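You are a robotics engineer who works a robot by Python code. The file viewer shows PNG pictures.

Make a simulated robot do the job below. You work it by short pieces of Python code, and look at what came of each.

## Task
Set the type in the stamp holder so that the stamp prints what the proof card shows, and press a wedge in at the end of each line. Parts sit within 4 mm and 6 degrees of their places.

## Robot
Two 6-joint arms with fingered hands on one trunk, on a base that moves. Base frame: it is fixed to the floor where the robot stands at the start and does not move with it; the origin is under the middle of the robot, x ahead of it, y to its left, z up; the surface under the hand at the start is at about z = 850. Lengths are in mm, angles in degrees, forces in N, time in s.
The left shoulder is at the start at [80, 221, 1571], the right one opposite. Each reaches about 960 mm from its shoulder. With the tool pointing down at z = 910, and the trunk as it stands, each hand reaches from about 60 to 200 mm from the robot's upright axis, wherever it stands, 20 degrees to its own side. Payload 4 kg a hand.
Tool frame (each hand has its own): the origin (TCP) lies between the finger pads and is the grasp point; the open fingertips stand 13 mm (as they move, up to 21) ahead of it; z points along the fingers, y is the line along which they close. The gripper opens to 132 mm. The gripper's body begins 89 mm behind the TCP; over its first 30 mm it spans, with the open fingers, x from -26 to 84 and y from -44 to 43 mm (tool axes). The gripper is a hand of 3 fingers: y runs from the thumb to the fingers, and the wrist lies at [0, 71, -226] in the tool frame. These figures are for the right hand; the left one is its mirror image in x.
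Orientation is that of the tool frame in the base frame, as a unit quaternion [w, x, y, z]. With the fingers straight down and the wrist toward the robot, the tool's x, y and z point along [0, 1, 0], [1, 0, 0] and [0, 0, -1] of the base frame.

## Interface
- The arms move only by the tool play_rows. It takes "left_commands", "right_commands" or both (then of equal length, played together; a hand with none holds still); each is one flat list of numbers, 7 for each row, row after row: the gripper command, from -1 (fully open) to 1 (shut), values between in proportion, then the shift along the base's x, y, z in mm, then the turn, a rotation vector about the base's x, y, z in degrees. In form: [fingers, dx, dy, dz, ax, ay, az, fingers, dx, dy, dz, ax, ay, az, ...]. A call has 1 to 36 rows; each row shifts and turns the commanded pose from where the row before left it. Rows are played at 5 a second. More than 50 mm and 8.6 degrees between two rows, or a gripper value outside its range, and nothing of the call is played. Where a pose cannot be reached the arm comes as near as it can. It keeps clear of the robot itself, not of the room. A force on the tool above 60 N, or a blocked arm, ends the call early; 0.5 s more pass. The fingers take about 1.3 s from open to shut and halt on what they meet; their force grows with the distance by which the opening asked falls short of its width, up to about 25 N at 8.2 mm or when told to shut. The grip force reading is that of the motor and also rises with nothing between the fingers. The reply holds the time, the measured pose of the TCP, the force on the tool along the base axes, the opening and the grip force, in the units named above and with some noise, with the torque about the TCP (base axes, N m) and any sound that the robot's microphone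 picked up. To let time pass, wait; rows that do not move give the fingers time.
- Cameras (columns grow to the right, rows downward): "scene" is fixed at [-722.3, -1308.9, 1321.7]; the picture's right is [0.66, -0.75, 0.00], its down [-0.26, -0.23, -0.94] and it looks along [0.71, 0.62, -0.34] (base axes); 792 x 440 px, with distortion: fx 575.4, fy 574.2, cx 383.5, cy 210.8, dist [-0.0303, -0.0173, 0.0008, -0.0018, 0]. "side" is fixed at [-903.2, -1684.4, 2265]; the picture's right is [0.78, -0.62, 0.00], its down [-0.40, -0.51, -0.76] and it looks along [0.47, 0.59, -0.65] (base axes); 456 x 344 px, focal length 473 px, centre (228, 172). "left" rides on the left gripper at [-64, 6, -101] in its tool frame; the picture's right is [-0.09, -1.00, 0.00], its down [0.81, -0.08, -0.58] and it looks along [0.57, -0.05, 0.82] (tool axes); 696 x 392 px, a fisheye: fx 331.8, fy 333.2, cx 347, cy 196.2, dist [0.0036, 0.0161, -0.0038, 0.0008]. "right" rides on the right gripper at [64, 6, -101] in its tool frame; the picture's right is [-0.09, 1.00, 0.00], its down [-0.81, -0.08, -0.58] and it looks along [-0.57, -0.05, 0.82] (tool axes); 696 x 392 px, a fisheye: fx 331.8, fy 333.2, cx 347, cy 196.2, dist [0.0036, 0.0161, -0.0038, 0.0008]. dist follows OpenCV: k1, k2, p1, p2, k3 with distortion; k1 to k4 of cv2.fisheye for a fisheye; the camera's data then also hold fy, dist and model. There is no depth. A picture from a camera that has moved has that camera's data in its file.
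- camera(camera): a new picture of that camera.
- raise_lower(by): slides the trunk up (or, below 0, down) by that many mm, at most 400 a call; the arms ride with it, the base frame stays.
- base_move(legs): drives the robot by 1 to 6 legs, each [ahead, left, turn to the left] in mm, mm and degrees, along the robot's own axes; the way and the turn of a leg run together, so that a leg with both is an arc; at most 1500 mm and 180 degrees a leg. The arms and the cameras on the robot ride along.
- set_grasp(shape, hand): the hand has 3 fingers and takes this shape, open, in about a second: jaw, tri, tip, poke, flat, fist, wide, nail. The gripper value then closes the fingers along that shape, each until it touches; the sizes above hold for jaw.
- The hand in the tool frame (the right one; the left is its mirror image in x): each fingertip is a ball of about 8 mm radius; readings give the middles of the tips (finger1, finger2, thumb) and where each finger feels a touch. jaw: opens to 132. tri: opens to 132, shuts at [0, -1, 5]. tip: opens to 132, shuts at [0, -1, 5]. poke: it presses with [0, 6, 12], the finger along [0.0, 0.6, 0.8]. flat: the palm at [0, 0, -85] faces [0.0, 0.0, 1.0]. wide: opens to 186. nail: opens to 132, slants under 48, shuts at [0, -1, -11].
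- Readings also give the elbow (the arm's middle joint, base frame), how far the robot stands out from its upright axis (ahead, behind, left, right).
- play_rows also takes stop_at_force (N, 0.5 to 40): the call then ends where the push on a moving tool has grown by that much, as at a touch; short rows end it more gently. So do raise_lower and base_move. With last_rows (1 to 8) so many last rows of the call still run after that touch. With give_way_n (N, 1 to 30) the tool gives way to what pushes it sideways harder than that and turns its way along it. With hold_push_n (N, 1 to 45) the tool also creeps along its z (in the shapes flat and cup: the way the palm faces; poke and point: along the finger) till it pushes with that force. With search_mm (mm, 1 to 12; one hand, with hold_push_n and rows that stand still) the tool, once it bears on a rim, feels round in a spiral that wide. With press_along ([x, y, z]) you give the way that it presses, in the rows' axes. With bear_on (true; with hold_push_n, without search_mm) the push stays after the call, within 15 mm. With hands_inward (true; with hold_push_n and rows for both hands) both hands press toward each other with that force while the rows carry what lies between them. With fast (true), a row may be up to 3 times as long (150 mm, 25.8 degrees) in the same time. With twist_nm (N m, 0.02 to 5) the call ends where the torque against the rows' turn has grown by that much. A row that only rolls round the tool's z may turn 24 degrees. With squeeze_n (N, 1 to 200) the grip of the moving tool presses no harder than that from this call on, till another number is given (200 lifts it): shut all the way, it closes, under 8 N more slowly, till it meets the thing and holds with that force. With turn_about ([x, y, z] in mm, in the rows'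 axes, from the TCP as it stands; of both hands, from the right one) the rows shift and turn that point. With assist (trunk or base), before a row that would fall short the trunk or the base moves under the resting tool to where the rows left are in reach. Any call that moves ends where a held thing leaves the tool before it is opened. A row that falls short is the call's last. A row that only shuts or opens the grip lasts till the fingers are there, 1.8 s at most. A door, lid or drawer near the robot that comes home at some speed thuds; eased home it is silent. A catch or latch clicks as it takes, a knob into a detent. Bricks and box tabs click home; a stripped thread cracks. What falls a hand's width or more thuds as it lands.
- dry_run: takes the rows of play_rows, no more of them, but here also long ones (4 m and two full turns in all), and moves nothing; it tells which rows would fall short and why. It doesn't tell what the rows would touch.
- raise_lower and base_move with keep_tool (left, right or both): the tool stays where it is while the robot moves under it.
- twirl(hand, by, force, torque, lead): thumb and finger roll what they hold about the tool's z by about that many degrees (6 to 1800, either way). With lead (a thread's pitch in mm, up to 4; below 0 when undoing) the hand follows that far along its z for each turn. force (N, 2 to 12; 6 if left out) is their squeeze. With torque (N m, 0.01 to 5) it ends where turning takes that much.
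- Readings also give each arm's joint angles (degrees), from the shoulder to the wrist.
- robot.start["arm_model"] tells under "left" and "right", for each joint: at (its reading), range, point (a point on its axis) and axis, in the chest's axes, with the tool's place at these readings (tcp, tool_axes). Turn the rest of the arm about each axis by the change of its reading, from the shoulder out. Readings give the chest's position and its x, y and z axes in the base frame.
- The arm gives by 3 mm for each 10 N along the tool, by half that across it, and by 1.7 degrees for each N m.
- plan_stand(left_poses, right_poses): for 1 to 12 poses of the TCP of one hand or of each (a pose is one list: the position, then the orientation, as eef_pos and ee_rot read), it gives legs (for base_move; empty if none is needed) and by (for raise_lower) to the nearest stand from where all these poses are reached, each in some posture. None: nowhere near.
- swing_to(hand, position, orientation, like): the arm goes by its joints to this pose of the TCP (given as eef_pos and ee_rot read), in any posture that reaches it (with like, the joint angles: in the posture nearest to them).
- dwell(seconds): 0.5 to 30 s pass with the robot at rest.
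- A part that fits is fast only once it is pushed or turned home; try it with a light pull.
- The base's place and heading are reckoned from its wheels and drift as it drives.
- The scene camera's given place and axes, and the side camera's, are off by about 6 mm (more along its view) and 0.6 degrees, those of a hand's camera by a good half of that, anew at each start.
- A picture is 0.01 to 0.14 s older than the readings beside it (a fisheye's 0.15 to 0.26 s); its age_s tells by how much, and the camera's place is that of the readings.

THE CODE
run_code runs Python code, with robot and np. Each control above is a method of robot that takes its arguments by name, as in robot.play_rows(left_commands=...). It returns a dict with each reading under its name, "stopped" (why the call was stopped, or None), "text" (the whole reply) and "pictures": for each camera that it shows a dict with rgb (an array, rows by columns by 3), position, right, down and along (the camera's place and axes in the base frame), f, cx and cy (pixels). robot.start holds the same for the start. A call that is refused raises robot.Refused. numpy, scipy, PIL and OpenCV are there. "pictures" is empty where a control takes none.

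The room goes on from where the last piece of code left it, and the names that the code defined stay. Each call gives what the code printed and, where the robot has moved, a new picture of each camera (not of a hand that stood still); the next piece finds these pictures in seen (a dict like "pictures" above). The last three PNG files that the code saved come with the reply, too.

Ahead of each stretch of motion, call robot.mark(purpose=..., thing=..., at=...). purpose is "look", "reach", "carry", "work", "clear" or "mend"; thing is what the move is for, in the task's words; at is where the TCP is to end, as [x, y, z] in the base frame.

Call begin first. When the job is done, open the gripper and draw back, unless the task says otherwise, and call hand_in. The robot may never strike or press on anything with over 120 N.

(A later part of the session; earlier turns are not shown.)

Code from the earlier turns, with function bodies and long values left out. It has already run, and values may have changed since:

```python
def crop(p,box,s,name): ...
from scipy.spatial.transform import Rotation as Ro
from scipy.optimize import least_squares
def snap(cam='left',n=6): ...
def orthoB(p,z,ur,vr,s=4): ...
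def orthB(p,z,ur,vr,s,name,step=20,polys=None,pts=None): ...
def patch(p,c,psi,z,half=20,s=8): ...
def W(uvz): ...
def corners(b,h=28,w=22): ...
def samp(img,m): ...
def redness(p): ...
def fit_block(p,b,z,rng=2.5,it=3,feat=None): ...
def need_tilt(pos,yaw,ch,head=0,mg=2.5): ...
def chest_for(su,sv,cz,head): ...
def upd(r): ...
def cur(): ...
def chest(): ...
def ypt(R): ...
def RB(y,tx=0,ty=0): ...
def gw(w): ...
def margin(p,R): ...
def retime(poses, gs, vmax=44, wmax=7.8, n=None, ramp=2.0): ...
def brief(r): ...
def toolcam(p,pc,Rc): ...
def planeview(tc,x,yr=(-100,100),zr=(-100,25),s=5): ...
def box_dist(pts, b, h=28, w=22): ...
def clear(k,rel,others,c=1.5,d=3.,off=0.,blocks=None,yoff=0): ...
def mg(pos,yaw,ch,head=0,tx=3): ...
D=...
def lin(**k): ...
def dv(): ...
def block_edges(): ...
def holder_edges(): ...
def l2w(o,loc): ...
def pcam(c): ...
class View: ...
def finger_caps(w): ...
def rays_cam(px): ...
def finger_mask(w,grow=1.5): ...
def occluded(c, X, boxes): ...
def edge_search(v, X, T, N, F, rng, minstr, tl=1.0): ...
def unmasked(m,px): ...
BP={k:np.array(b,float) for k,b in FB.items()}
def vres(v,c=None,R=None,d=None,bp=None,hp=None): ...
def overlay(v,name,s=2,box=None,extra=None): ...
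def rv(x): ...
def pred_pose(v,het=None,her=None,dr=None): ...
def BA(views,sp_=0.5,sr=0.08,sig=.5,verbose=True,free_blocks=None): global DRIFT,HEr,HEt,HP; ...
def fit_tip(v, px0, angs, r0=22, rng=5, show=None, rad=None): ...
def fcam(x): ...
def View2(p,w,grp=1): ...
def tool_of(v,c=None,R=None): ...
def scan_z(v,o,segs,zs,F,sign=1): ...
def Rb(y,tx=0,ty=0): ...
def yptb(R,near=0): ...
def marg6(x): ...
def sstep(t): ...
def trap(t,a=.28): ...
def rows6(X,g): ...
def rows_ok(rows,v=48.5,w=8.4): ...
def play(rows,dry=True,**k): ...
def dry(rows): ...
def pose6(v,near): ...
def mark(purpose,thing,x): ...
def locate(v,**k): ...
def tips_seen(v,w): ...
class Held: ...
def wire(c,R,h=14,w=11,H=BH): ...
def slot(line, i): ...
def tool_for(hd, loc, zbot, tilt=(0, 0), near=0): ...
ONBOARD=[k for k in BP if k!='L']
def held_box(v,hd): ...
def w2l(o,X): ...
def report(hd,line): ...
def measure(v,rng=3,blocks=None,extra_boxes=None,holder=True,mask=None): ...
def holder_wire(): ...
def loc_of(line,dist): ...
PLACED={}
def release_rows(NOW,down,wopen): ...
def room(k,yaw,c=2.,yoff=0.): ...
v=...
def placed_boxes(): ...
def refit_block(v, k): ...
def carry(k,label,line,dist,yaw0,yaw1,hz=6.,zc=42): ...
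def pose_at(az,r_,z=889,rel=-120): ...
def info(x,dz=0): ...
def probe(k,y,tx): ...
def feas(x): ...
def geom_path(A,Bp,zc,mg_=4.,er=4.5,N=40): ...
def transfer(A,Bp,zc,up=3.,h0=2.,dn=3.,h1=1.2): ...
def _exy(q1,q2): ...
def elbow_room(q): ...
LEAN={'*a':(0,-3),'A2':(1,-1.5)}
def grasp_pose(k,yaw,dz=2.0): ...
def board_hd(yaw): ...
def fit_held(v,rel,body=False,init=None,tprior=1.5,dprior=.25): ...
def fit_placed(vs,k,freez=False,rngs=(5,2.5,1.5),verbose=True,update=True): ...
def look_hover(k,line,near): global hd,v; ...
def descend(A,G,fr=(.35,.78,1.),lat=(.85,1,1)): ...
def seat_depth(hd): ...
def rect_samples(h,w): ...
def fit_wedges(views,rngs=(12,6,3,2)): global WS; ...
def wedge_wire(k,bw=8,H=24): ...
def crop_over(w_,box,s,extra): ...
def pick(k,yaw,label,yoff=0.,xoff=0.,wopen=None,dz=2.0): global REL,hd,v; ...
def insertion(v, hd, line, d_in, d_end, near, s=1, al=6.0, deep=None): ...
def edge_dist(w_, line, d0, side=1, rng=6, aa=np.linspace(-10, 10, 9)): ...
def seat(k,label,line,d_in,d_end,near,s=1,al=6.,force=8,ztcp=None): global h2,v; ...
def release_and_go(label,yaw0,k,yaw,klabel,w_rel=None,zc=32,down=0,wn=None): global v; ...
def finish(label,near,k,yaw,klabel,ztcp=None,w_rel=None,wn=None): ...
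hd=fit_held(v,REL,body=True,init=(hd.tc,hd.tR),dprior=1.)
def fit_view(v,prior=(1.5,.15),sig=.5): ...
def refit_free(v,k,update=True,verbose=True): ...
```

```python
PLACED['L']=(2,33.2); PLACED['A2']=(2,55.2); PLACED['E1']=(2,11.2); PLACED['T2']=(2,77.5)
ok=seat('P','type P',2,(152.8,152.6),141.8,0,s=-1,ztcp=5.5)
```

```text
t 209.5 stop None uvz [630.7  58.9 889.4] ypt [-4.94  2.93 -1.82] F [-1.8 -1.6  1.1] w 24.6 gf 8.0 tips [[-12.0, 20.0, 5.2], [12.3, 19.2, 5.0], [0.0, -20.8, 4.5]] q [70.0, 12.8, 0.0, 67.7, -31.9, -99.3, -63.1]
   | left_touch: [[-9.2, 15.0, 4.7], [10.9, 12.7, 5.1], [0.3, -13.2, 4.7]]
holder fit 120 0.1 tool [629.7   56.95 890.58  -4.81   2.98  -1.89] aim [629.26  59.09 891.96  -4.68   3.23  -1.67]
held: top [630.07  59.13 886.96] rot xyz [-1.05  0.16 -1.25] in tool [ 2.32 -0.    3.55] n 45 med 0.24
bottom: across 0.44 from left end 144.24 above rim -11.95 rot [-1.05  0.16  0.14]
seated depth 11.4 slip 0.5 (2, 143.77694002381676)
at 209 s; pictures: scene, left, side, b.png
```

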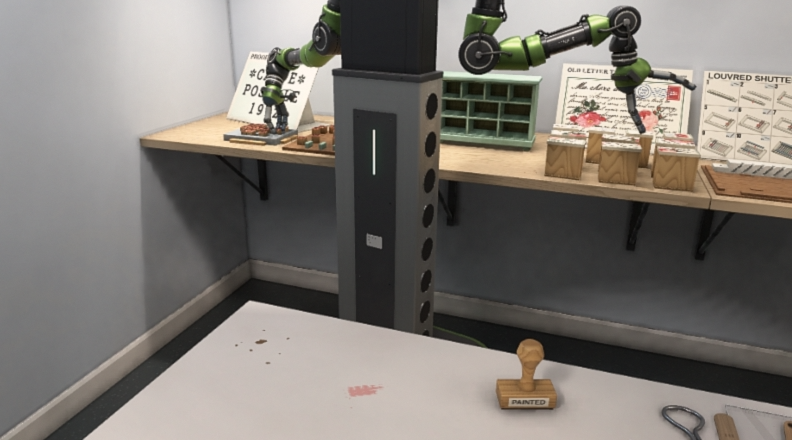

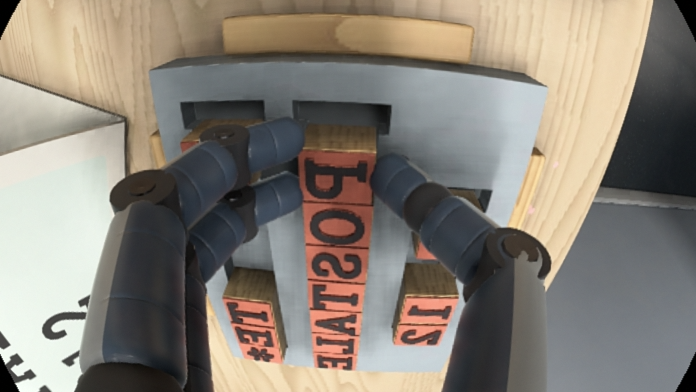

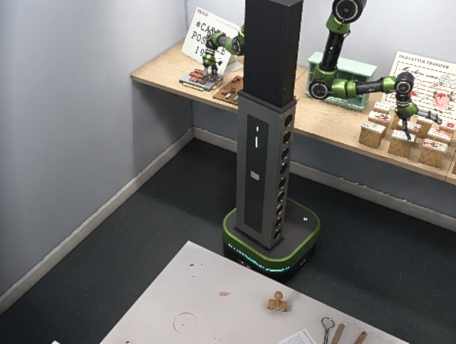

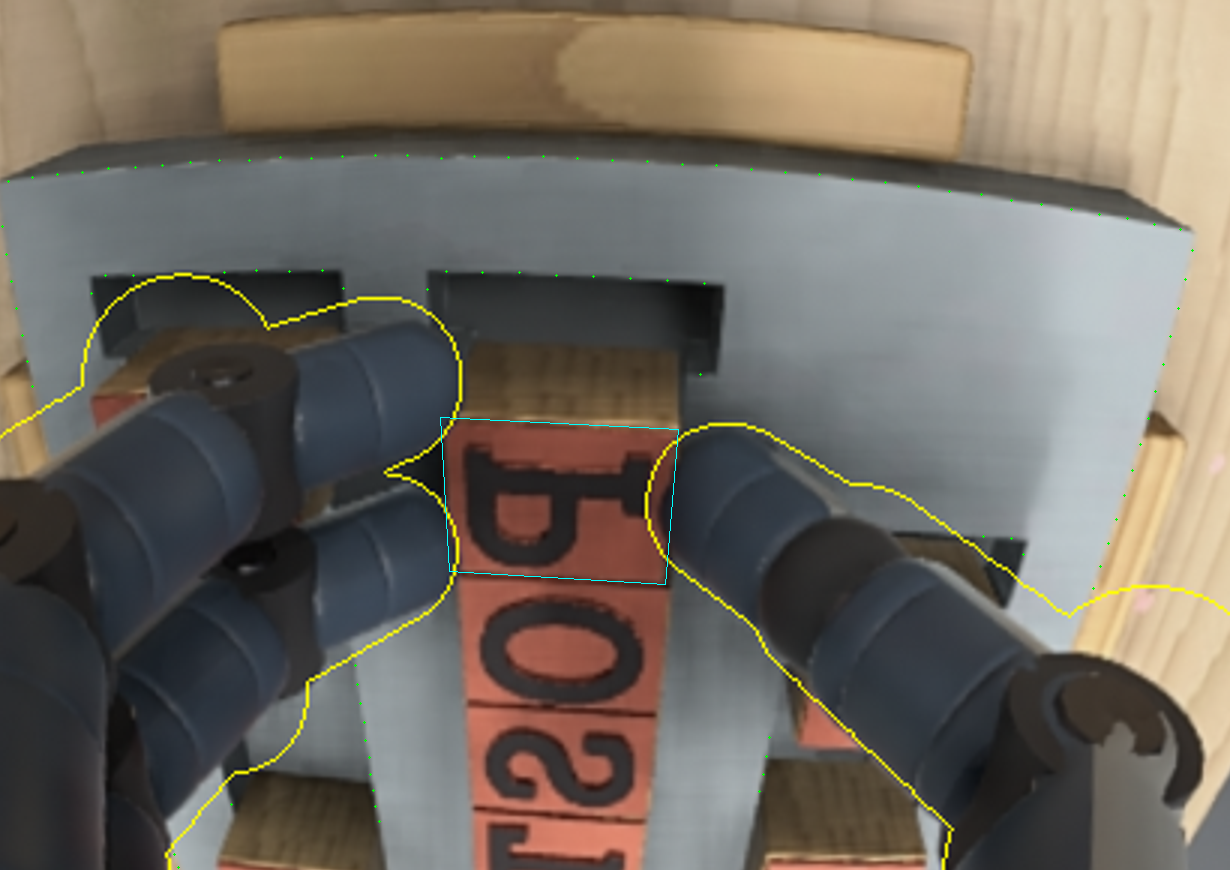

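```python
PLACED['O']=(2,121.7); PLACED['S']=(2,99.6)
release_and_go('type P',0,'R',-73,'type R',down=0,w_rel=31.3,wn=31.3)
for k in ONBOARD: refit_free(v,k,update=False)
```

```text
13 rows, max lean 3.0 room [[], []]
t 210.5 stop None uvz [630.7  60.6 890.5] ypt [-4.85  3.11 -1.69] F [ 0.2 -0.5  0.2] w 29.1 gf 0.2 tips [[-12.3, 23.0, 5.6], [11.3, 23.6, 5.5], [-0.2, -23.4, 3.9]] q [70.0, 12.8, 0.0, 67.7, -31.9, -99.3, -63.1]
   | left_touch: [-, -, [4.8, -23.4, 12.6]]
t 213.7 stop None uvz [ 594.5 -106.3  912.7] ypt [-73.54   2.1    0.13] F [0.4 0.  0.2] w 31.5 gf 0.0 tips [[-11.7, 24.2, 4.9], [12.0, 23.3, 5.9], [-0.3, -24.8, 3.8]] q [55.5, -23.0, 0.0, 107.6, -35.7, -69.5, -108.3]
fit n 128 med 0.23 dc [ 0.65  0.23 -0.36] dr [ 0.06 -0.08 -0.07]
tool [ 594.62 -106.49  913.93  -73.57    2.12   -0.01] aim [ 594.48 -109.08  912.5   -73.39    2.      0.  ]
A1 [-0.24 -0.17 -0.3 ] 17
B [-0.35 -0.11  0.04] 10
U [-0.08  0.07 -0.5 ] 16
F [ 0.35  0.04 -0.21] 18
R [-0.35 -0.09 -1.51] 20
4 [0.38 0.01 0.12] 20
7 [-0.    0.08 -0.24] 22
at 214 s; pictures: scene, left, side
```

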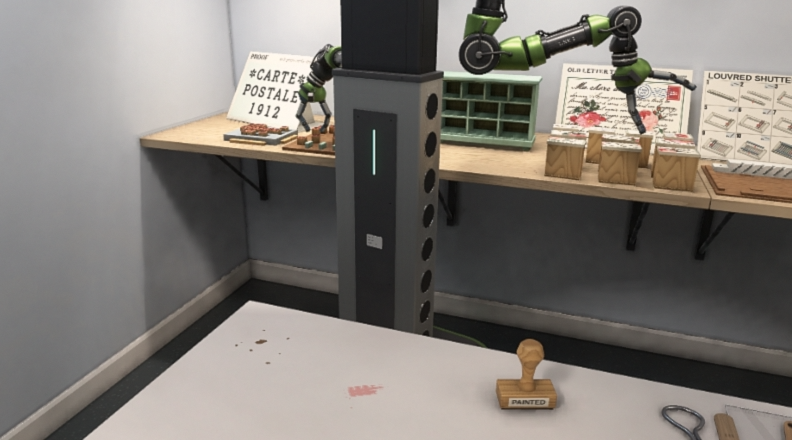

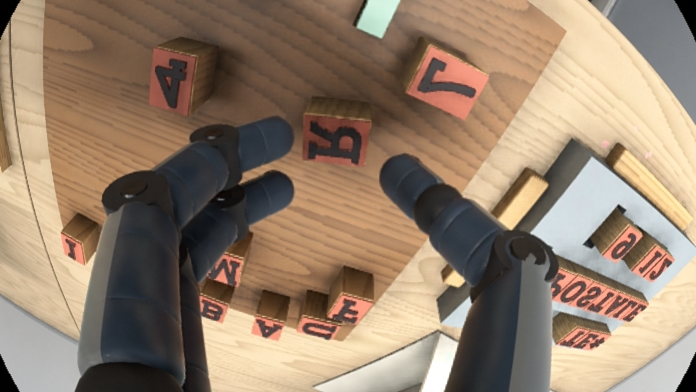

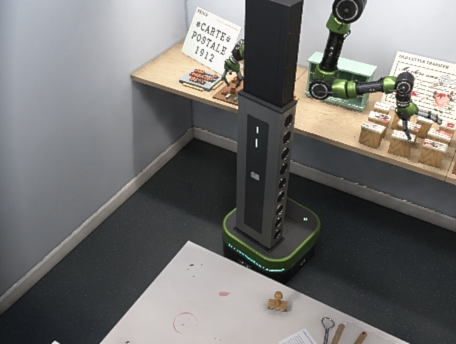

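```python
refit_free(v,'R')
def transfer(A,Bp,zc,up=3.,h0=2.,dn=3.,h1=1.2,nmax=None):
    A=np.array(A,float); Bp=np.array(Bp,float); Xg,cst,amp=geom_path(A,Bp,zc)
    for n in range(min(nmax or 99,int(np.ceil(max(h0+h1+2,up+dn-1,3,cst[-1]+h0+h1)))),90):
        t=np.arange(n+1.); h=trap((t-h0)/(n-h0-h1),min(.4,2.2/(n-h0-h1)))*cst[-1]
        X=np.stack([np.interp(h,cst,Xg[:,j]) for j in range(6)],1)
        X[:,2]=A[2]+(zc-A[2])*sstep(t/up)+(Bp[2]-zc)*sstep((t-(n-dn))/dn)
        if rows_ok(rows6(X,0),w=8.55) or n==nmax: return X
ok=pick('R',-74,'type R',xoff=.2,dz=2.2,wopen=31.3)
NOW=pose6(v,-74); H=tool_for(hd,loc_of(1,88),D['zt']+7,near=180); X=transfer(NOW,H,D['zb']+43,up=3,h0=2.3,dn=3.2,h1=1.3); print(len(X)-1)
X=transfer(NOW,H,D['zb']+43,up=3,h0=2.3,dn=3.2,h1=1.3,nmax=36); print(np.linalg.norm(np.array(rows6(X,1))[:,4:],axis=1).max()); print(X.round(0)[::3])
```

```text
R [-0.35 -0.09 -1.51] 20
refit R [ 0.   -0.04 -0.13] 19
t 215.8 stop None uvz [ 595.  -111.3  888.7] ypt [-74.99   2.18   0.01] F [-0.2  0.1 -0.4] w 25.4 gf 8.1 tips [[-11.8, 20.0, 5.6], [12.0, 19.4, 4.6], [-0.8, -21.0, 4.0]] q [55.1, -22.7, 0.0, 103.4, -36.5, -65.9, -106.8]
   | left_touch: [[-10.5, 14.0, 4.8], [11.0, 12.7, 5.4], [0.4, -14.3, 3.9]]
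fit n 105 med 0.18 dc [-0.32 -0.69 -0.07] dr [ 0.08 -0.02 -0.03]
tool [ 594.01 -109.96  890.15  -74.99    2.08   -0.08] aim [ 594.32 -109.16  889.7   -75.03    2.      0.  ]
held: top [ 594.5  -109.61  887.46] rot xyz [ -0.37  -0.   106.  ] in tool [ 0.57 -0.31  2.68] n 50 med 0.32
=> ok
36
8.493757581219297
[[ 594. -110.  890.  -75.    2.   -0.]
 [ 594. -109.  930.  -74.    2.   -0.]
 [ 601.  -90.  930.  -53.    4.   -0.]
 [ 610.  -68.  930.  -28.    9.   -0.]
 [ 618.  -46.  930.   -3.   14.   -0.]
 [ 626.  -24.  930.   22.   19.   -0.]
 [ 635.   -2.  930.   47.   22.   -0.]
 [ 644.   21.  930.   73.   22.   -0.]
 [ 652.   44.  930.   98.   19.   -0.]
 [ 660.   66.  930.  123.   13.   -0.]
 [ 669.   87.  930.  147.    7.   -0.]
 [ 677.  109.  930.  172.    3.   -0.]
 [ 679.  114.  909.  178.    2.   -0.]]
at 216 s; pictures: scene, left, side
```

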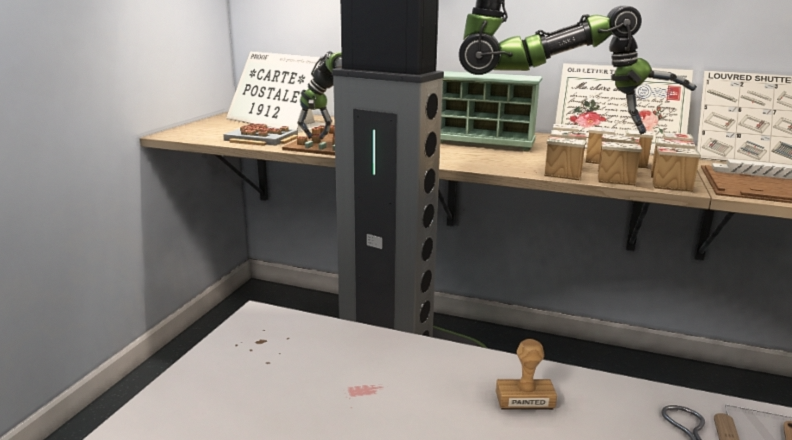

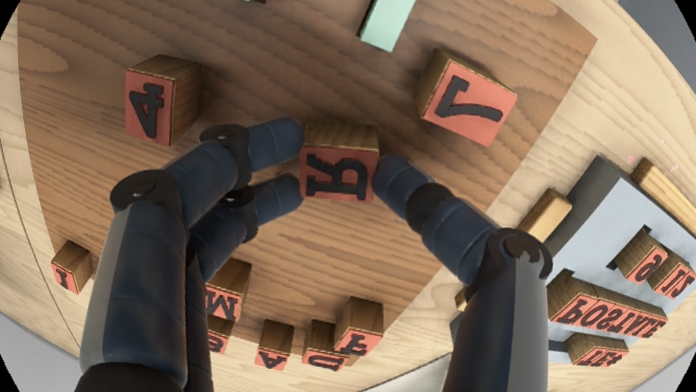

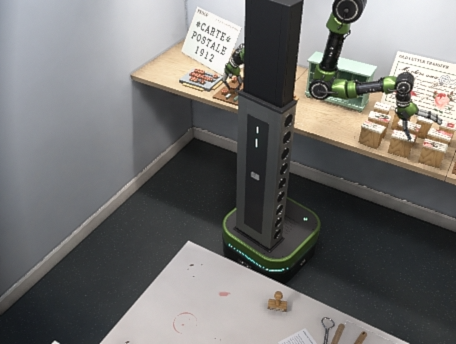

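```python
rows=rows6(X,1)
if dry(rows):
    mark('carry','type R',H); r=play(rows)
    if not r['stopped']: look_hover('R',1,180)
```

```text
t 224.4 stop None uvz [679.6 114.5 907.3] ypt [177.72   2.04  -0.1 ] F [-0.   0.5 -0.4] w 25.4 gf 7.9 tips [[-11.8, 20.0, 5.6], [12.0, 19.4, 4.6], [-0.8, -21.0, 4.0]] q [81.1, 15.1, 0.0, 67.5, 37.6, -72.5, 100.5]
   | left_touch: [[-10.8, 13.5, 4.8], [10.0, 12.5, 5.4], [-0.5, -13.4, 3.8]]
holder fit 94 0.07 dc [-0.56  0.93 -1.16] tool [679.78 115.59 907.96 177.8    2.09  -0.09]
held: top [679.93 114.96 905.15] rot xyz [-1.8  -0.24 -0.7 ] in tool [ 0.63 -0.28  2.8 ] n 81 med 0.12
bottom: across 1.12 from left end 87.54 above rim 6.25 rot [-1.8  -0.24  0.7 ]
*b  line 1 dist 147.03 across -0.19 yaw 0.59 top above rim 13.0 n 38
*a not seen
E2  line 1 dist 33.05 across 0.41 yaw 0.13 top above rim 13.0 n 25
T1  line 1 dist 56.28 across 0.02 yaw -0.2 top above rim 13.0 n 36
at 224 s; pictures: scene, left, side, a.png
```

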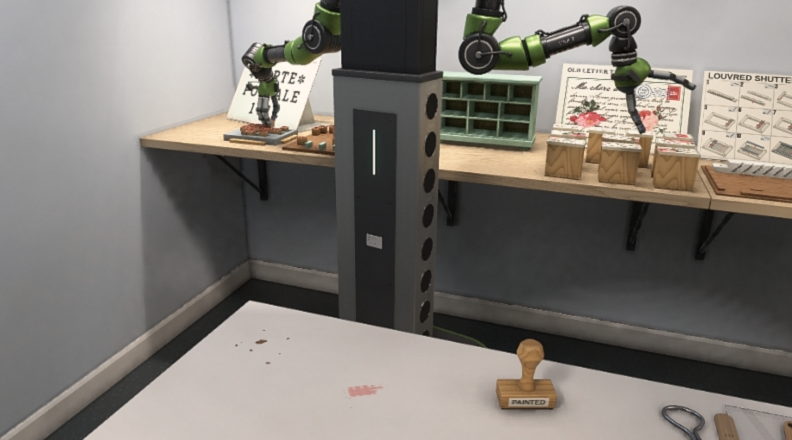

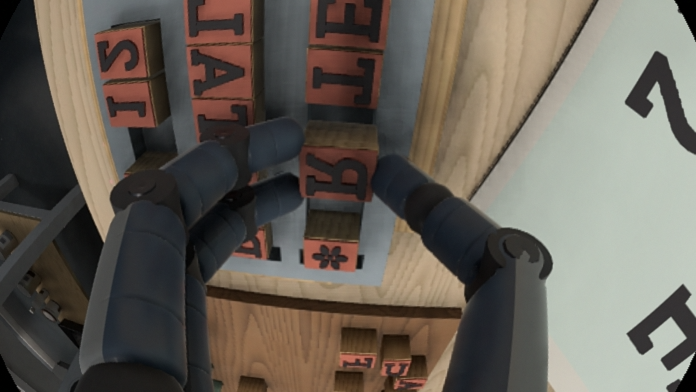

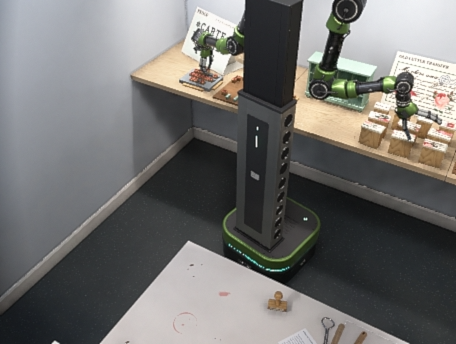

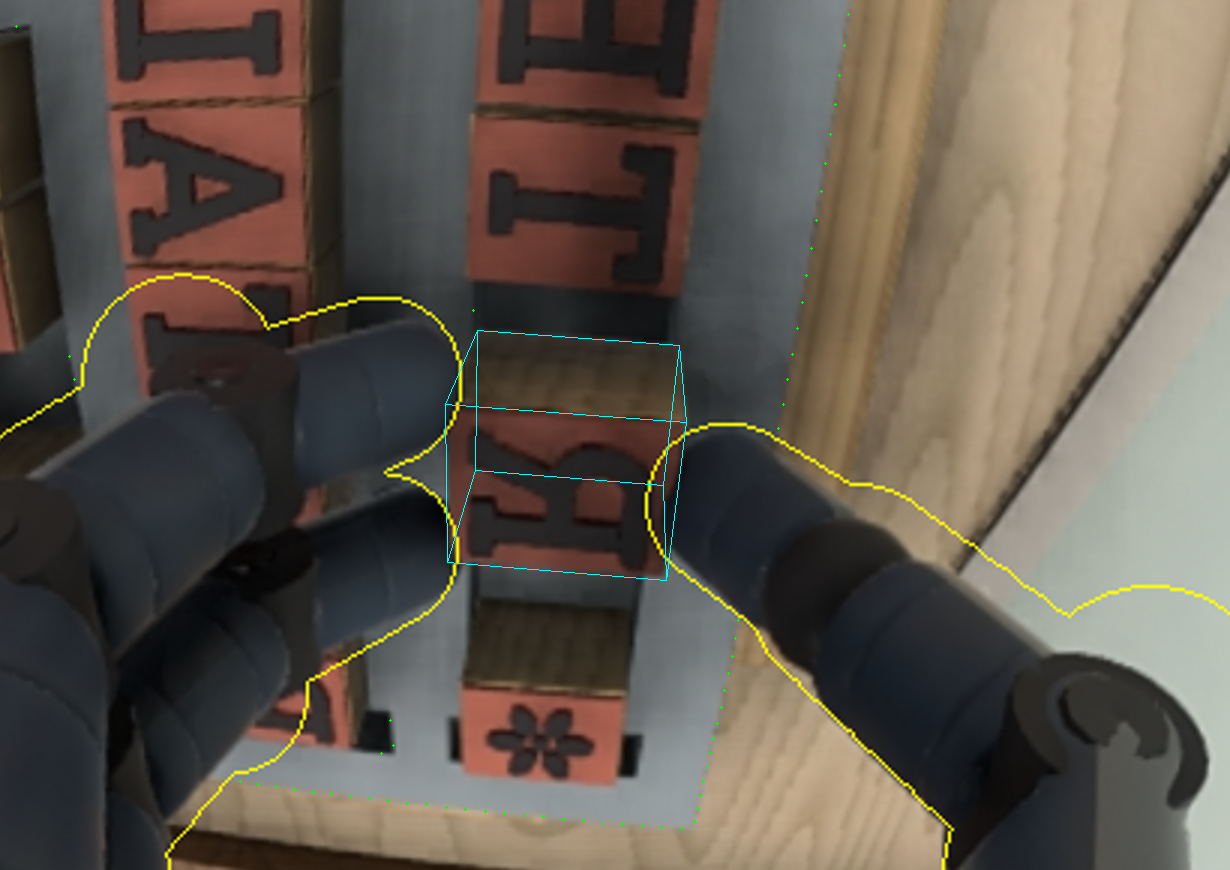

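```python
if seat('R','type R',1,84,75.4,180,ztcp=5.5): finish('type R',180,'A1',182,'type A',ztcp=5.5,w_rel=31.3,wn=31.3)
```

```text
t 227.1 stop None uvz [677.9 125.5 891.1] ypt [177.18   2.35  -1.7 ] F [-0.3 -1.9  1. ] w 24.2 gf 8.1 tips [[-11.8, 20.0, 5.6], [12.2, 20.0, 5.5], [-0.8, -21.0, 4.0]] q [81.4, 16.8, 0.0, 62.2, 37.9, -68.9, 96.5]
   | left_touch: [[-10.3, 13.8, 5.4], [10.7, 12.6, 5.0], [-0.6, -14.6, 3.8]]
holder fit 98 0.07 tool [678.73 125.3  891.94 177.14   2.33  -1.92] aim [679.07 126.88 891.94 177.18   2.38  -1.89]
held: top [678.61 124.22 888.88] rot xyz [ 0.3  -0.1  -1.53] in tool [ 1.19 -0.06  3.02] n 50 med 0.12
bottom: across -0.5 from left end 77.39 above rim -10.02 rot [ 0.3  -0.1  -0.13]
seated depth 9.8 slip 0.6 (1, 77.52375585680377)
10 rows, max lean 2.3 room [[('U', -0.2)], []]
t 228.4 stop None uvz [678.2 126.8 890.5] ypt [177.18   2.42  -1.79] F [1.9 0.8 1.2] w 29.4 gf 0.0 tips [[-11.7, 22.9, 5.2], [11.8, 22.0, 5.6], [-0.1, -22.7, 4.3]] q [81.3, 16.9, 0.0, 62.1, 37.9, -68.8, 96.4]
   | left_touch: [-, [12.1, 34.8, 2.3], -]
t 230.9 stop None uvz [ 750.8 -103.6  912.9] ypt [-177.67    2.29   -0.15] F [ 0.1 -0.2 -0.2] w 32.0 gf 0.0 tips [[-11.7, 24.5, 4.5], [11.7, 24.3, 4.7], [0.3, -25.5, 4.0]] q [53.9, -8.4, 0.0, 95.8, 26.7, -59.3, 132.7]
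fit n 127 med 0.21 dc [-1.39 -0.76  0.81] dr [-0.33 -0.03 -0.15]
tool [ 750.57 -102.93  913.97  182.28    2.14   -0.59] aim [ 750.6  -103.96  912.5   182.39    2.      0.  ]
at 231 s; pictures: scene, left, side, b.png
```

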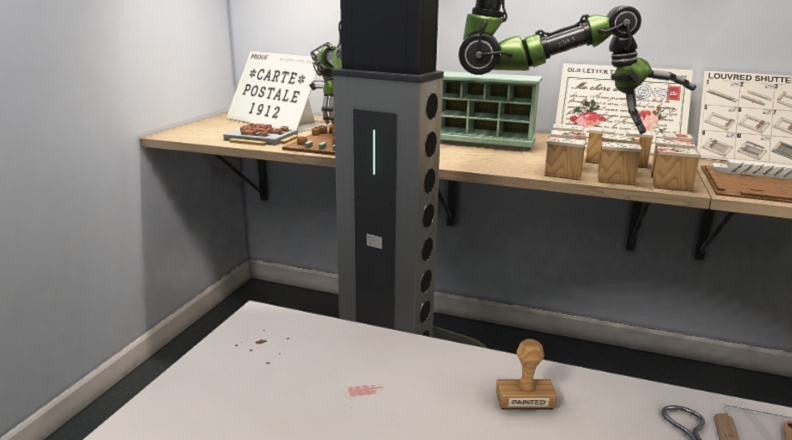

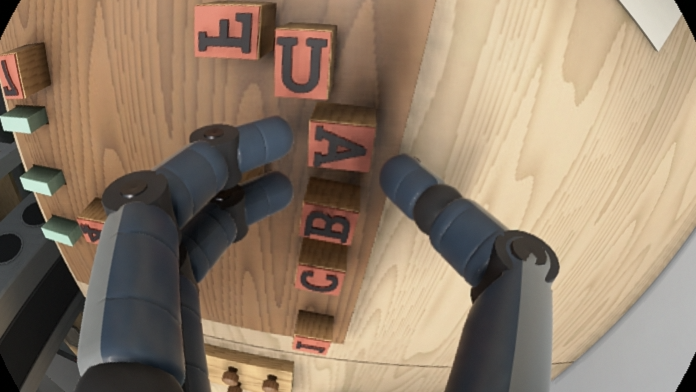

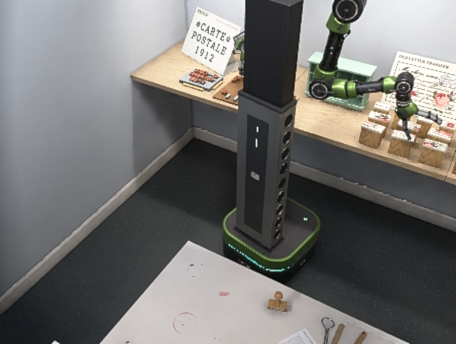

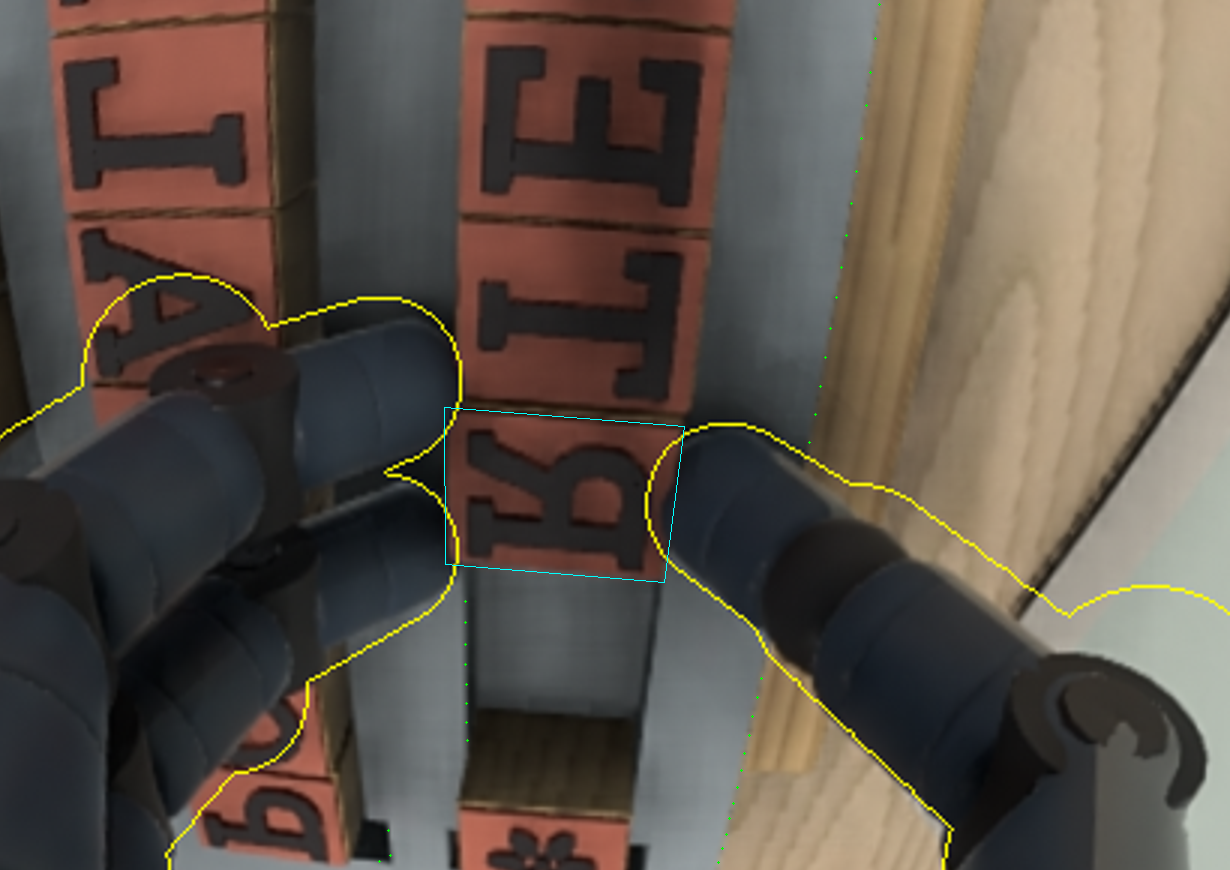

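```python
ok=pick('A1',182,'type A',xoff=.3,yoff=-.5,dz=2.3,wopen=31.3)
```

```text
refit A1 [ 0.02 -0.08 -0.14] 22
t 233.0 stop None uvz [ 750.7 -104.1  887.9] ypt [-177.68    2.17    0.45] F [ 0.1  0.1 -0.2] w 25.6 gf 7.9 tips [[-11.5, 20.4, 5.1], [11.7, 18.5, 5.0], [0.4, -21.6, 3.2]] q [54.2, -7.7, 0.0, 91.0, 28.4, -56.1, 130.2]
   | left_touch: [[-10.6, 12.9, 5.8], [10.4, 13.0, 5.1], [-0.2, -15.2, 4.2]]
fit n 96 med 0.3 dc [-0.33 -0.16  1.27] dr [-0.35  0.06 -0.05]
tool [ 750.35 -103.33  889.28  182.21    2.27   -0.1 ] aim [ 751.14 -104.32  889.78  182.25    2.      0.  ]
held: top [ 751.07 -104.56  887.57] rot xyz [0.02 0.02 3.24] in tool [ 1.26 -0.74  1.68] n 55 med 0.11
=> ok
at 233 s; pictures: scene, left, side
```

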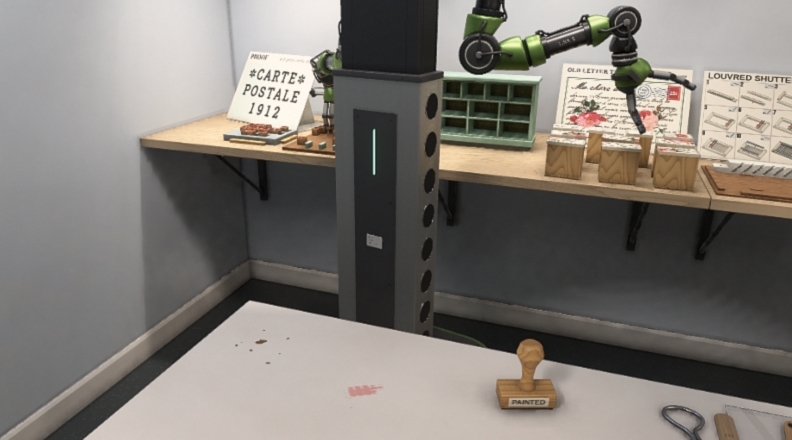

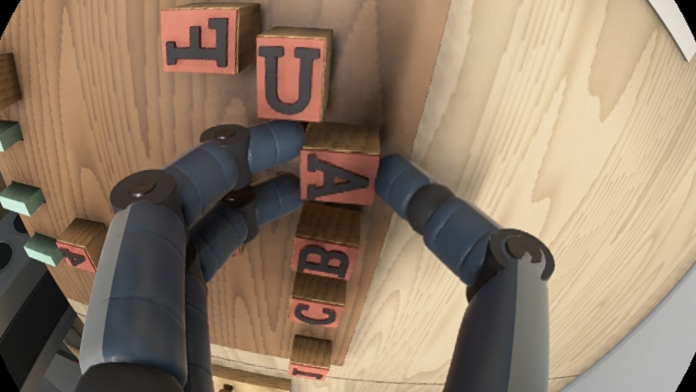

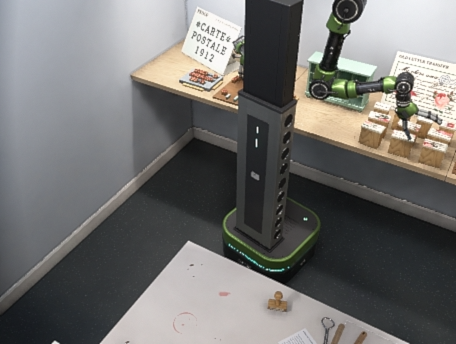

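```python
carry('A1','type A',1,110,182,180,hz=7)
```

```text
11 rows, max lean 2.3
t 235.7 stop None uvz [676.7  92.3 906.5] ypt [177.71   2.05   0.47] F [ 0.1  0.2 -0.1] w 25.5 gf 7.7 tips [[-11.5, 19.1, 4.5], [11.7, 18.5, 5.0], [0.3, -21.6, 3.1]] q [80.5, 11.7, 0.0, 72.0, 37.5, -73.4, 101.9]
   | left_touch: [[-11.4, 13.6, 5.5], [11.5, 13.3, 5.2], [-0.1, -15.5, 4.3]]
holder fit 79 0.07 dc [-0.62 -2.39  0.82] tool [677.4   91.85 908.92 177.6    1.98   0.5 ]
held: top [677.98  90.72 907.19] rot xyz [-1.17 -0.86 -1.51] in tool [ 1.09 -0.69  1.71] n 72 med 0.12
bottom: across 0.02 from left end 111.54 above rim 8.29 rot [-1.17 -0.86 -0.11]
*b  line 1 dist 146.78 across -0.18 yaw 0.61 top above rim 13.0 n 26
*a not seen
E2 not seen
T1  line 1 dist 54.92 across 0.42 yaw 0.45 top above rim 13.0 n 23
R   line 1 dist 77.81 across 0.03 yaw 1.39 top above rim 13.0 n 36
at 236 s; pictures: scene, left, side, a.png
```

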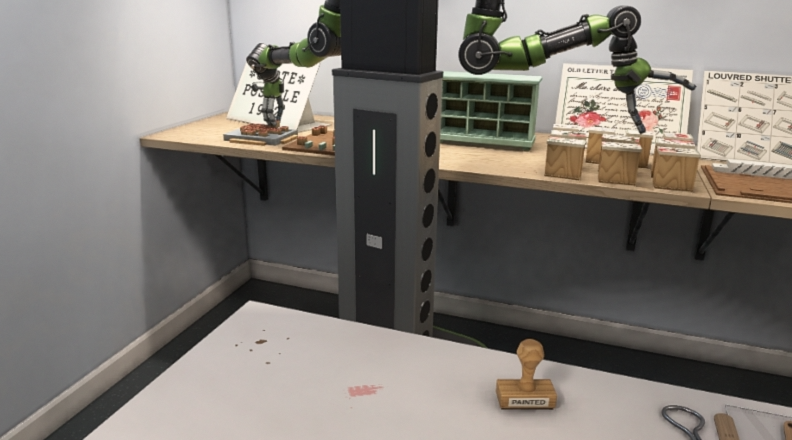

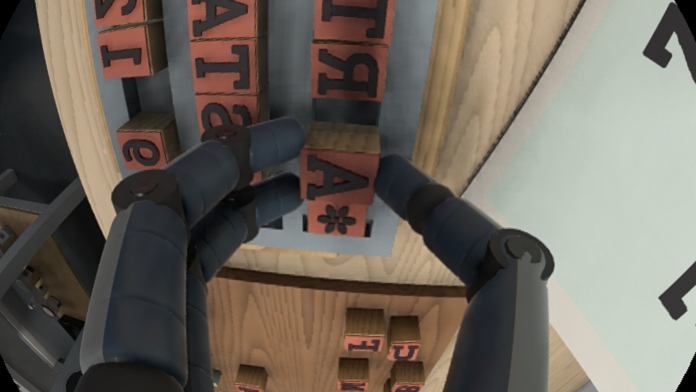

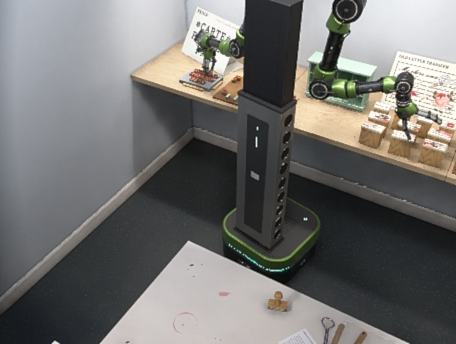

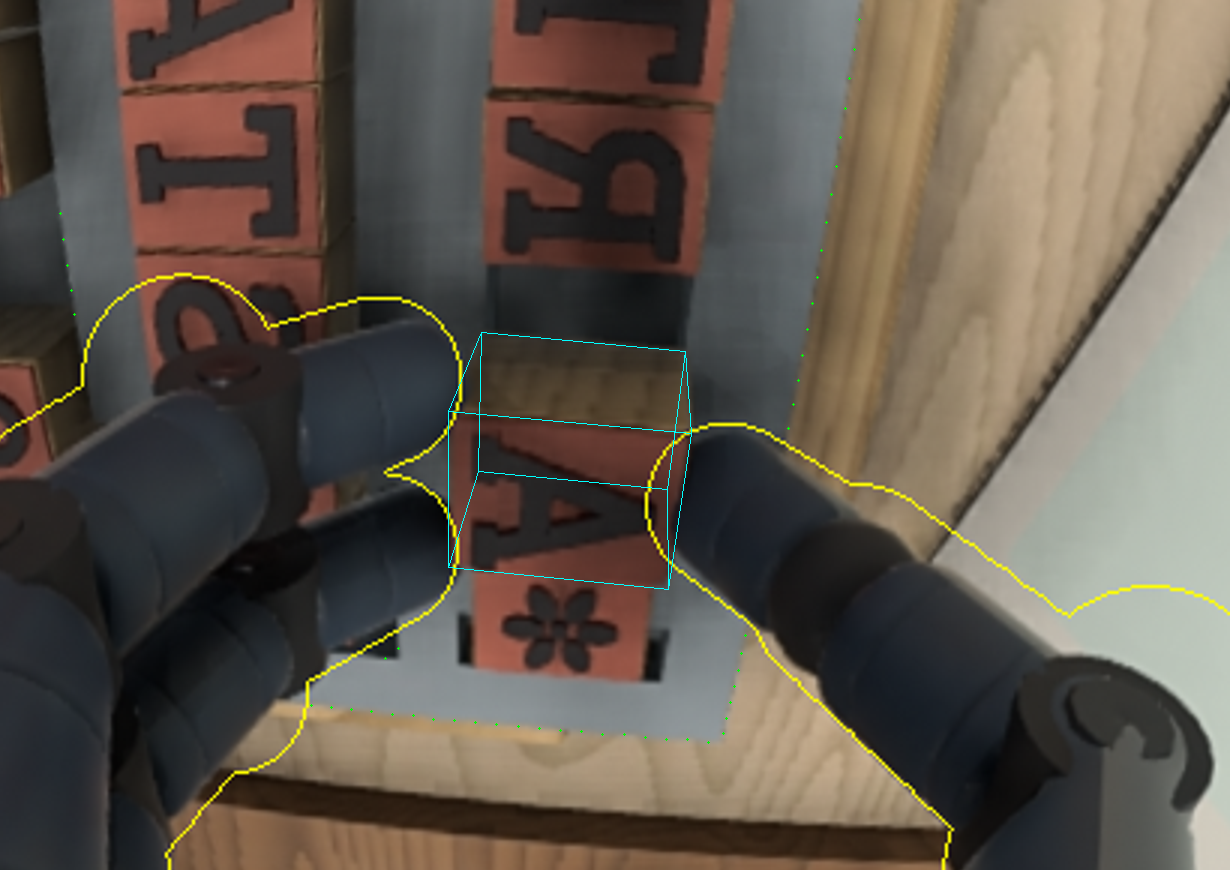

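```python
ok=seat('A1','type A',1,107,97.4,180,ztcp=5.5)
```

```text
t 238.6 stop None uvz [678.8 104.1 890.3] ypt [177.73   2.56  -0.43] F [-1.1 -3.1  0.8] w 26.0 gf 7.8 tips [[-12.0, 19.6, 5.1], [11.7, 18.5, 5.0], [-0.4, -21.0, 2.5]] q [80.4, 14.2, 0.0, 65.6, 37.4, -69.8, 99.3]
   | left_touch: [[-10.1, 13.7, 4.4], [10.8, 13.9, 4.7], [0.6, -13.5, 2.8]]
holder fit 90 0.08 tool [679.24 103.77 890.41 177.58   2.67  -0.47] aim [678.11 105.43 891.95 177.77   2.86  -0.65]
held: top [678.99 101.93 888.66] rot xyz [-0.19 -0.06 -1.32] in tool [1.87 0.09 1.74] n 55 med 0.07
bottom: across 0.41 from left end 99.88 above rim -10.25 rot [-0.19 -0.06  0.08]
seated depth 10.3 slip 1.1 (1, 99.80068251247795)
at 239 s; pictures: scene, left, side, b.png
```

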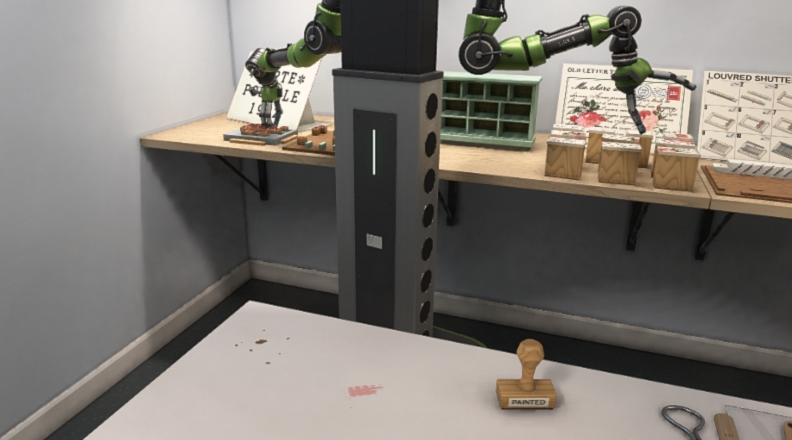

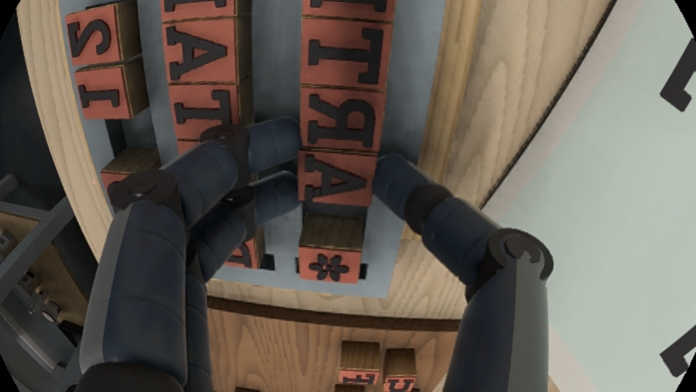

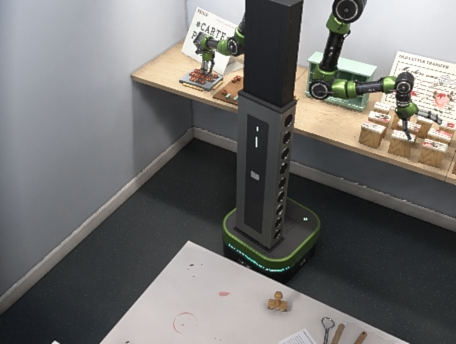

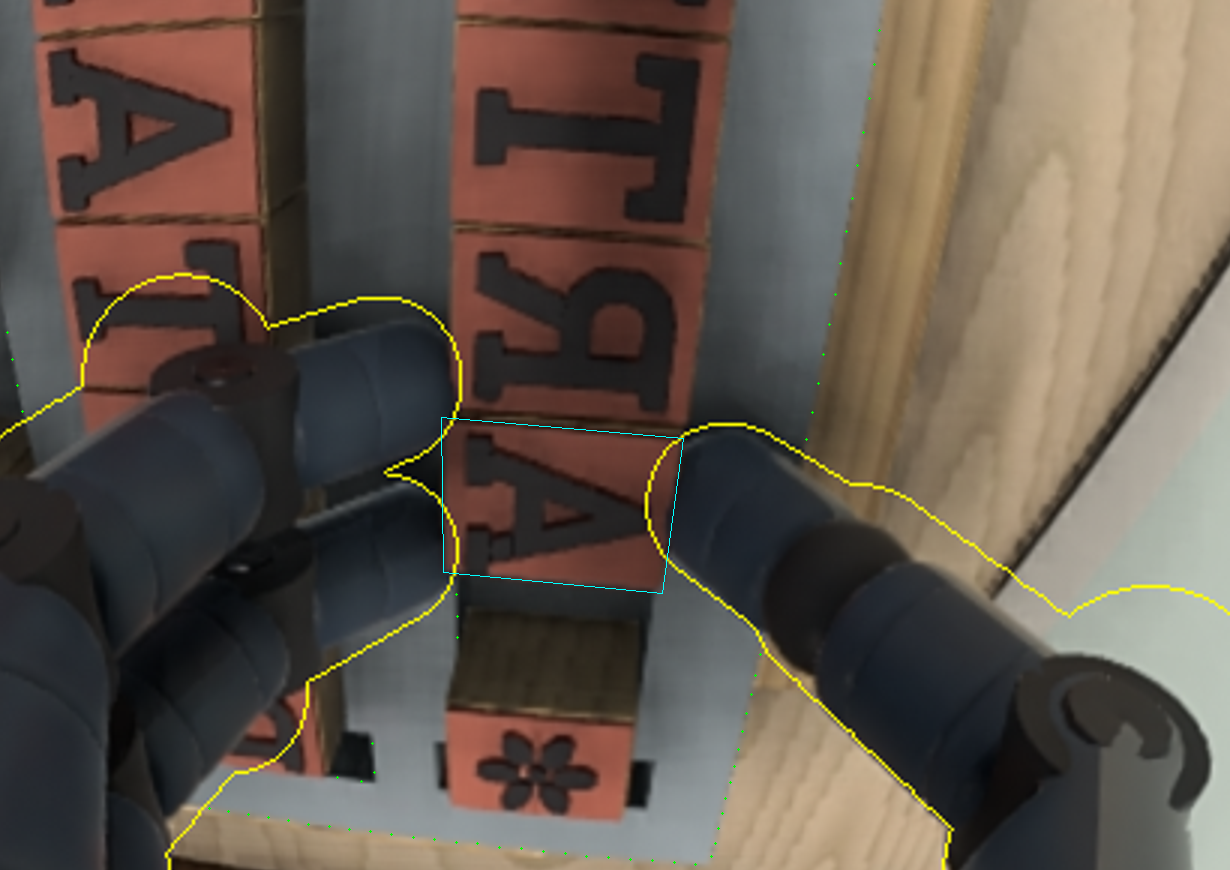

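```python
finish('type A',180,'C',175,'type C',ztcp=5.5,w_rel=31.3,wn=31.3)
```

```text
11 rows, max lean 2.7 room [[], []]
t 239.4 stop None uvz [680.  106.5 889.8] ypt [177.73   2.62  -0.53] F [-0.3  0.6  0.2] w 30.0 gf 0.1 tips [[-11.1, 22.0, 5.4], [12.3, 21.8, 4.8], [0.7, -23.4, 3.1]] q [80.4, 14.3, 0.0, 65.5, 37.5, -69.6, 99.2]
t 242.7 stop None uvz [ 749.1 -188.4  910.9] ypt [175.84   2.11  -0.16] F [-0.  -0.9  0.5] w 30.3 gf 0.0 tips [[-12.4, 23.1, 5.2], [12.0, 23.6, 4.9], [0.0, -24.0, 3.7]] q [42.2, -15.6, 0.0, 101.9, 24.4, -55.9, 137.6]
fit n 86 med 0.22 dc [-0.67 -0.54  0.7 ] dr [ 0.06  0.01 -0.15]
tool [ 748.01 -187.9   912.2   175.65    2.02   -0.29] aim [ 748.68 -189.92  912.5   175.73    2.      0.  ]
at 243 s; pictures: scene, left, side
```

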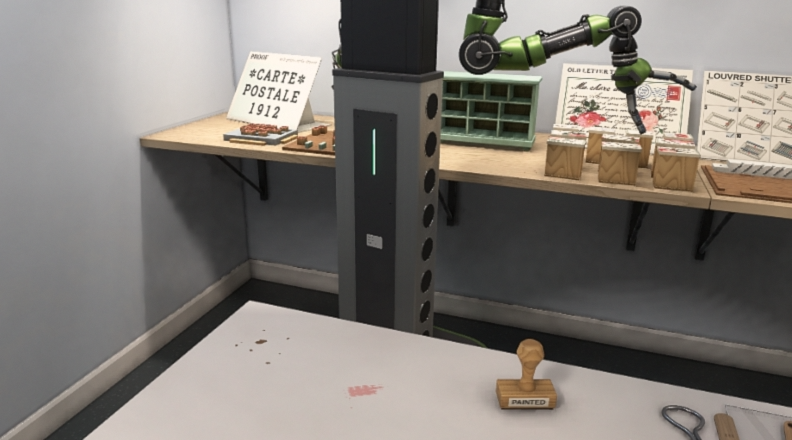

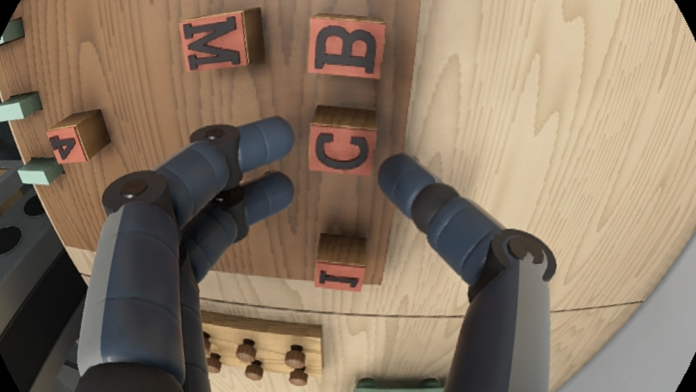

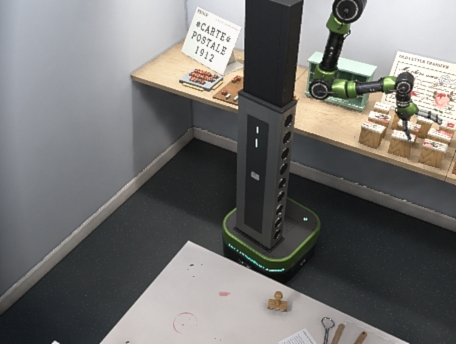

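```python
ok=pick('C',175,'type C',xoff=0,yoff=0,dz=2.3,wopen=31.3)
crop(v.p if hasattr(v,'p') else snap()[0],(250,90,450,230),5,'c.png') if False else None
```

```text
refit C [-0.03 -0.06  0.36] 21
t 244.9 stop None uvz [ 748.1 -188.8  887.8] ypt [176.31   2.09   0.25] F [0.1 0.5 1.2] w 23.8 gf 8.0 tips [[-12.2, 20.7, 4.9], [12.1, 20.0, 5.1], [-0.2, -19.9, 3.3]] q [42.4, -14.9, 0.0, 97.4, 25.8, -52.6, 135.9]
   | left_touch: [[-9.3, 15.2, 5.0], [10.9, 13.1, 5.6], [0.5, -12.6, 3.8]]
fit n 66 med 0.3 dc [-1.02 -0.13  0.4 ] dr [-0.01  0.03 -0.16]
tool [ 748.   -187.96  889.41  176.11    1.93    0.17] aim [ 748.65 -189.99  889.8   176.08    2.      0.  ]
held: top [ 746.67 -190.35  887.27] rot xyz [-0.04 -0.05 -2.53] in tool [2.47 1.1  2.18] n 56 med 0.19
=> ok
at 245 s; pictures: scene, left, side
```

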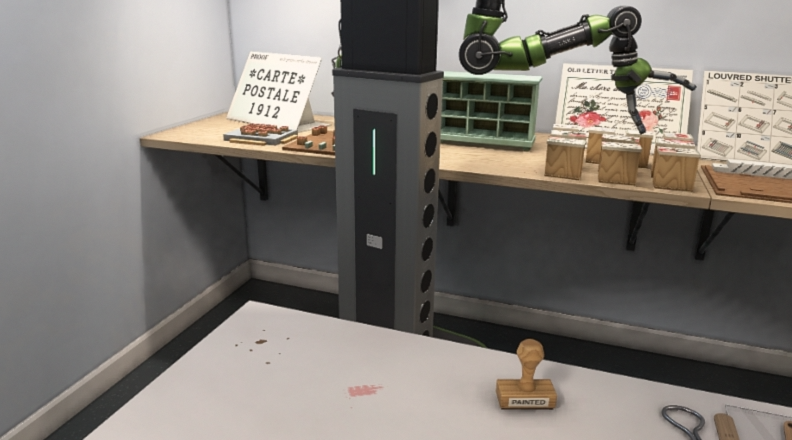

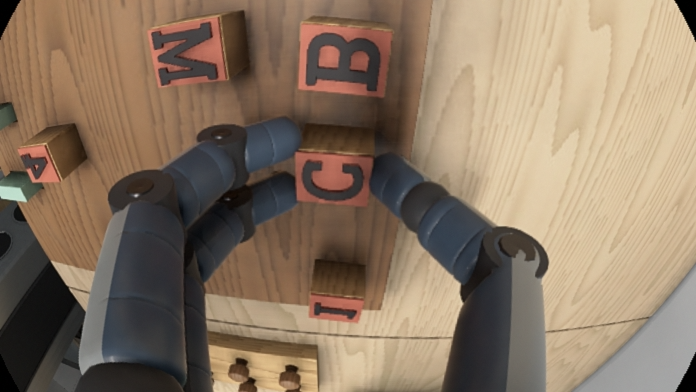

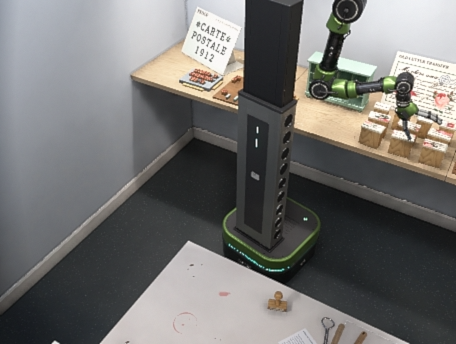

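```python
carry('C','type C',1,122.5,176,180,hz=18,zc=44)
```

```text
12 rows, max lean 2.0
t 248.5 stop None uvz [679.2  80.3 917.7] ypt [177.3    2.44   0.34] F [-0.7  0.3 -0.3] w 24.0 gf 7.7 tips [[-12.2, 20.7, 4.9], [12.1, 20.0, 5.1], [-0.2, -19.9, 3.3]] q [79.3, 9.7, 0.0, 76.5, 36.5, -74.9, 104.1]
   | left_touch: [[-8.6, 15.5, 5.3], [10.5, 13.2, 4.6], [-0.6, -13.0, 3.4]]
holder fit 68 0.05 dc [-0.51  0.17 -0.25] tool [680.22  80.42 918.17 177.08   2.55   0.2 ]
held: top [679.16  78.13 916.3 ] rot xyz [-1.79 -0.36 -0.54] in tool [2.33 0.86 1.91] n 75 med 0.13
bottom: across 1.3 from left end 124.37 above rim 17.41 rot [-1.79 -0.36  0.86]
*b not seen
*a not seen
E2 not seen
T1 not seen
R   line 1 dist 77.47 across 0.52 yaw 0.33 top above rim 13.0 n 39
A1  line 1 dist 100.15 across 0.47 yaw 0.53 top above rim 13.0 n 26
at 249 s; pictures: scene, left, side, a.png
```

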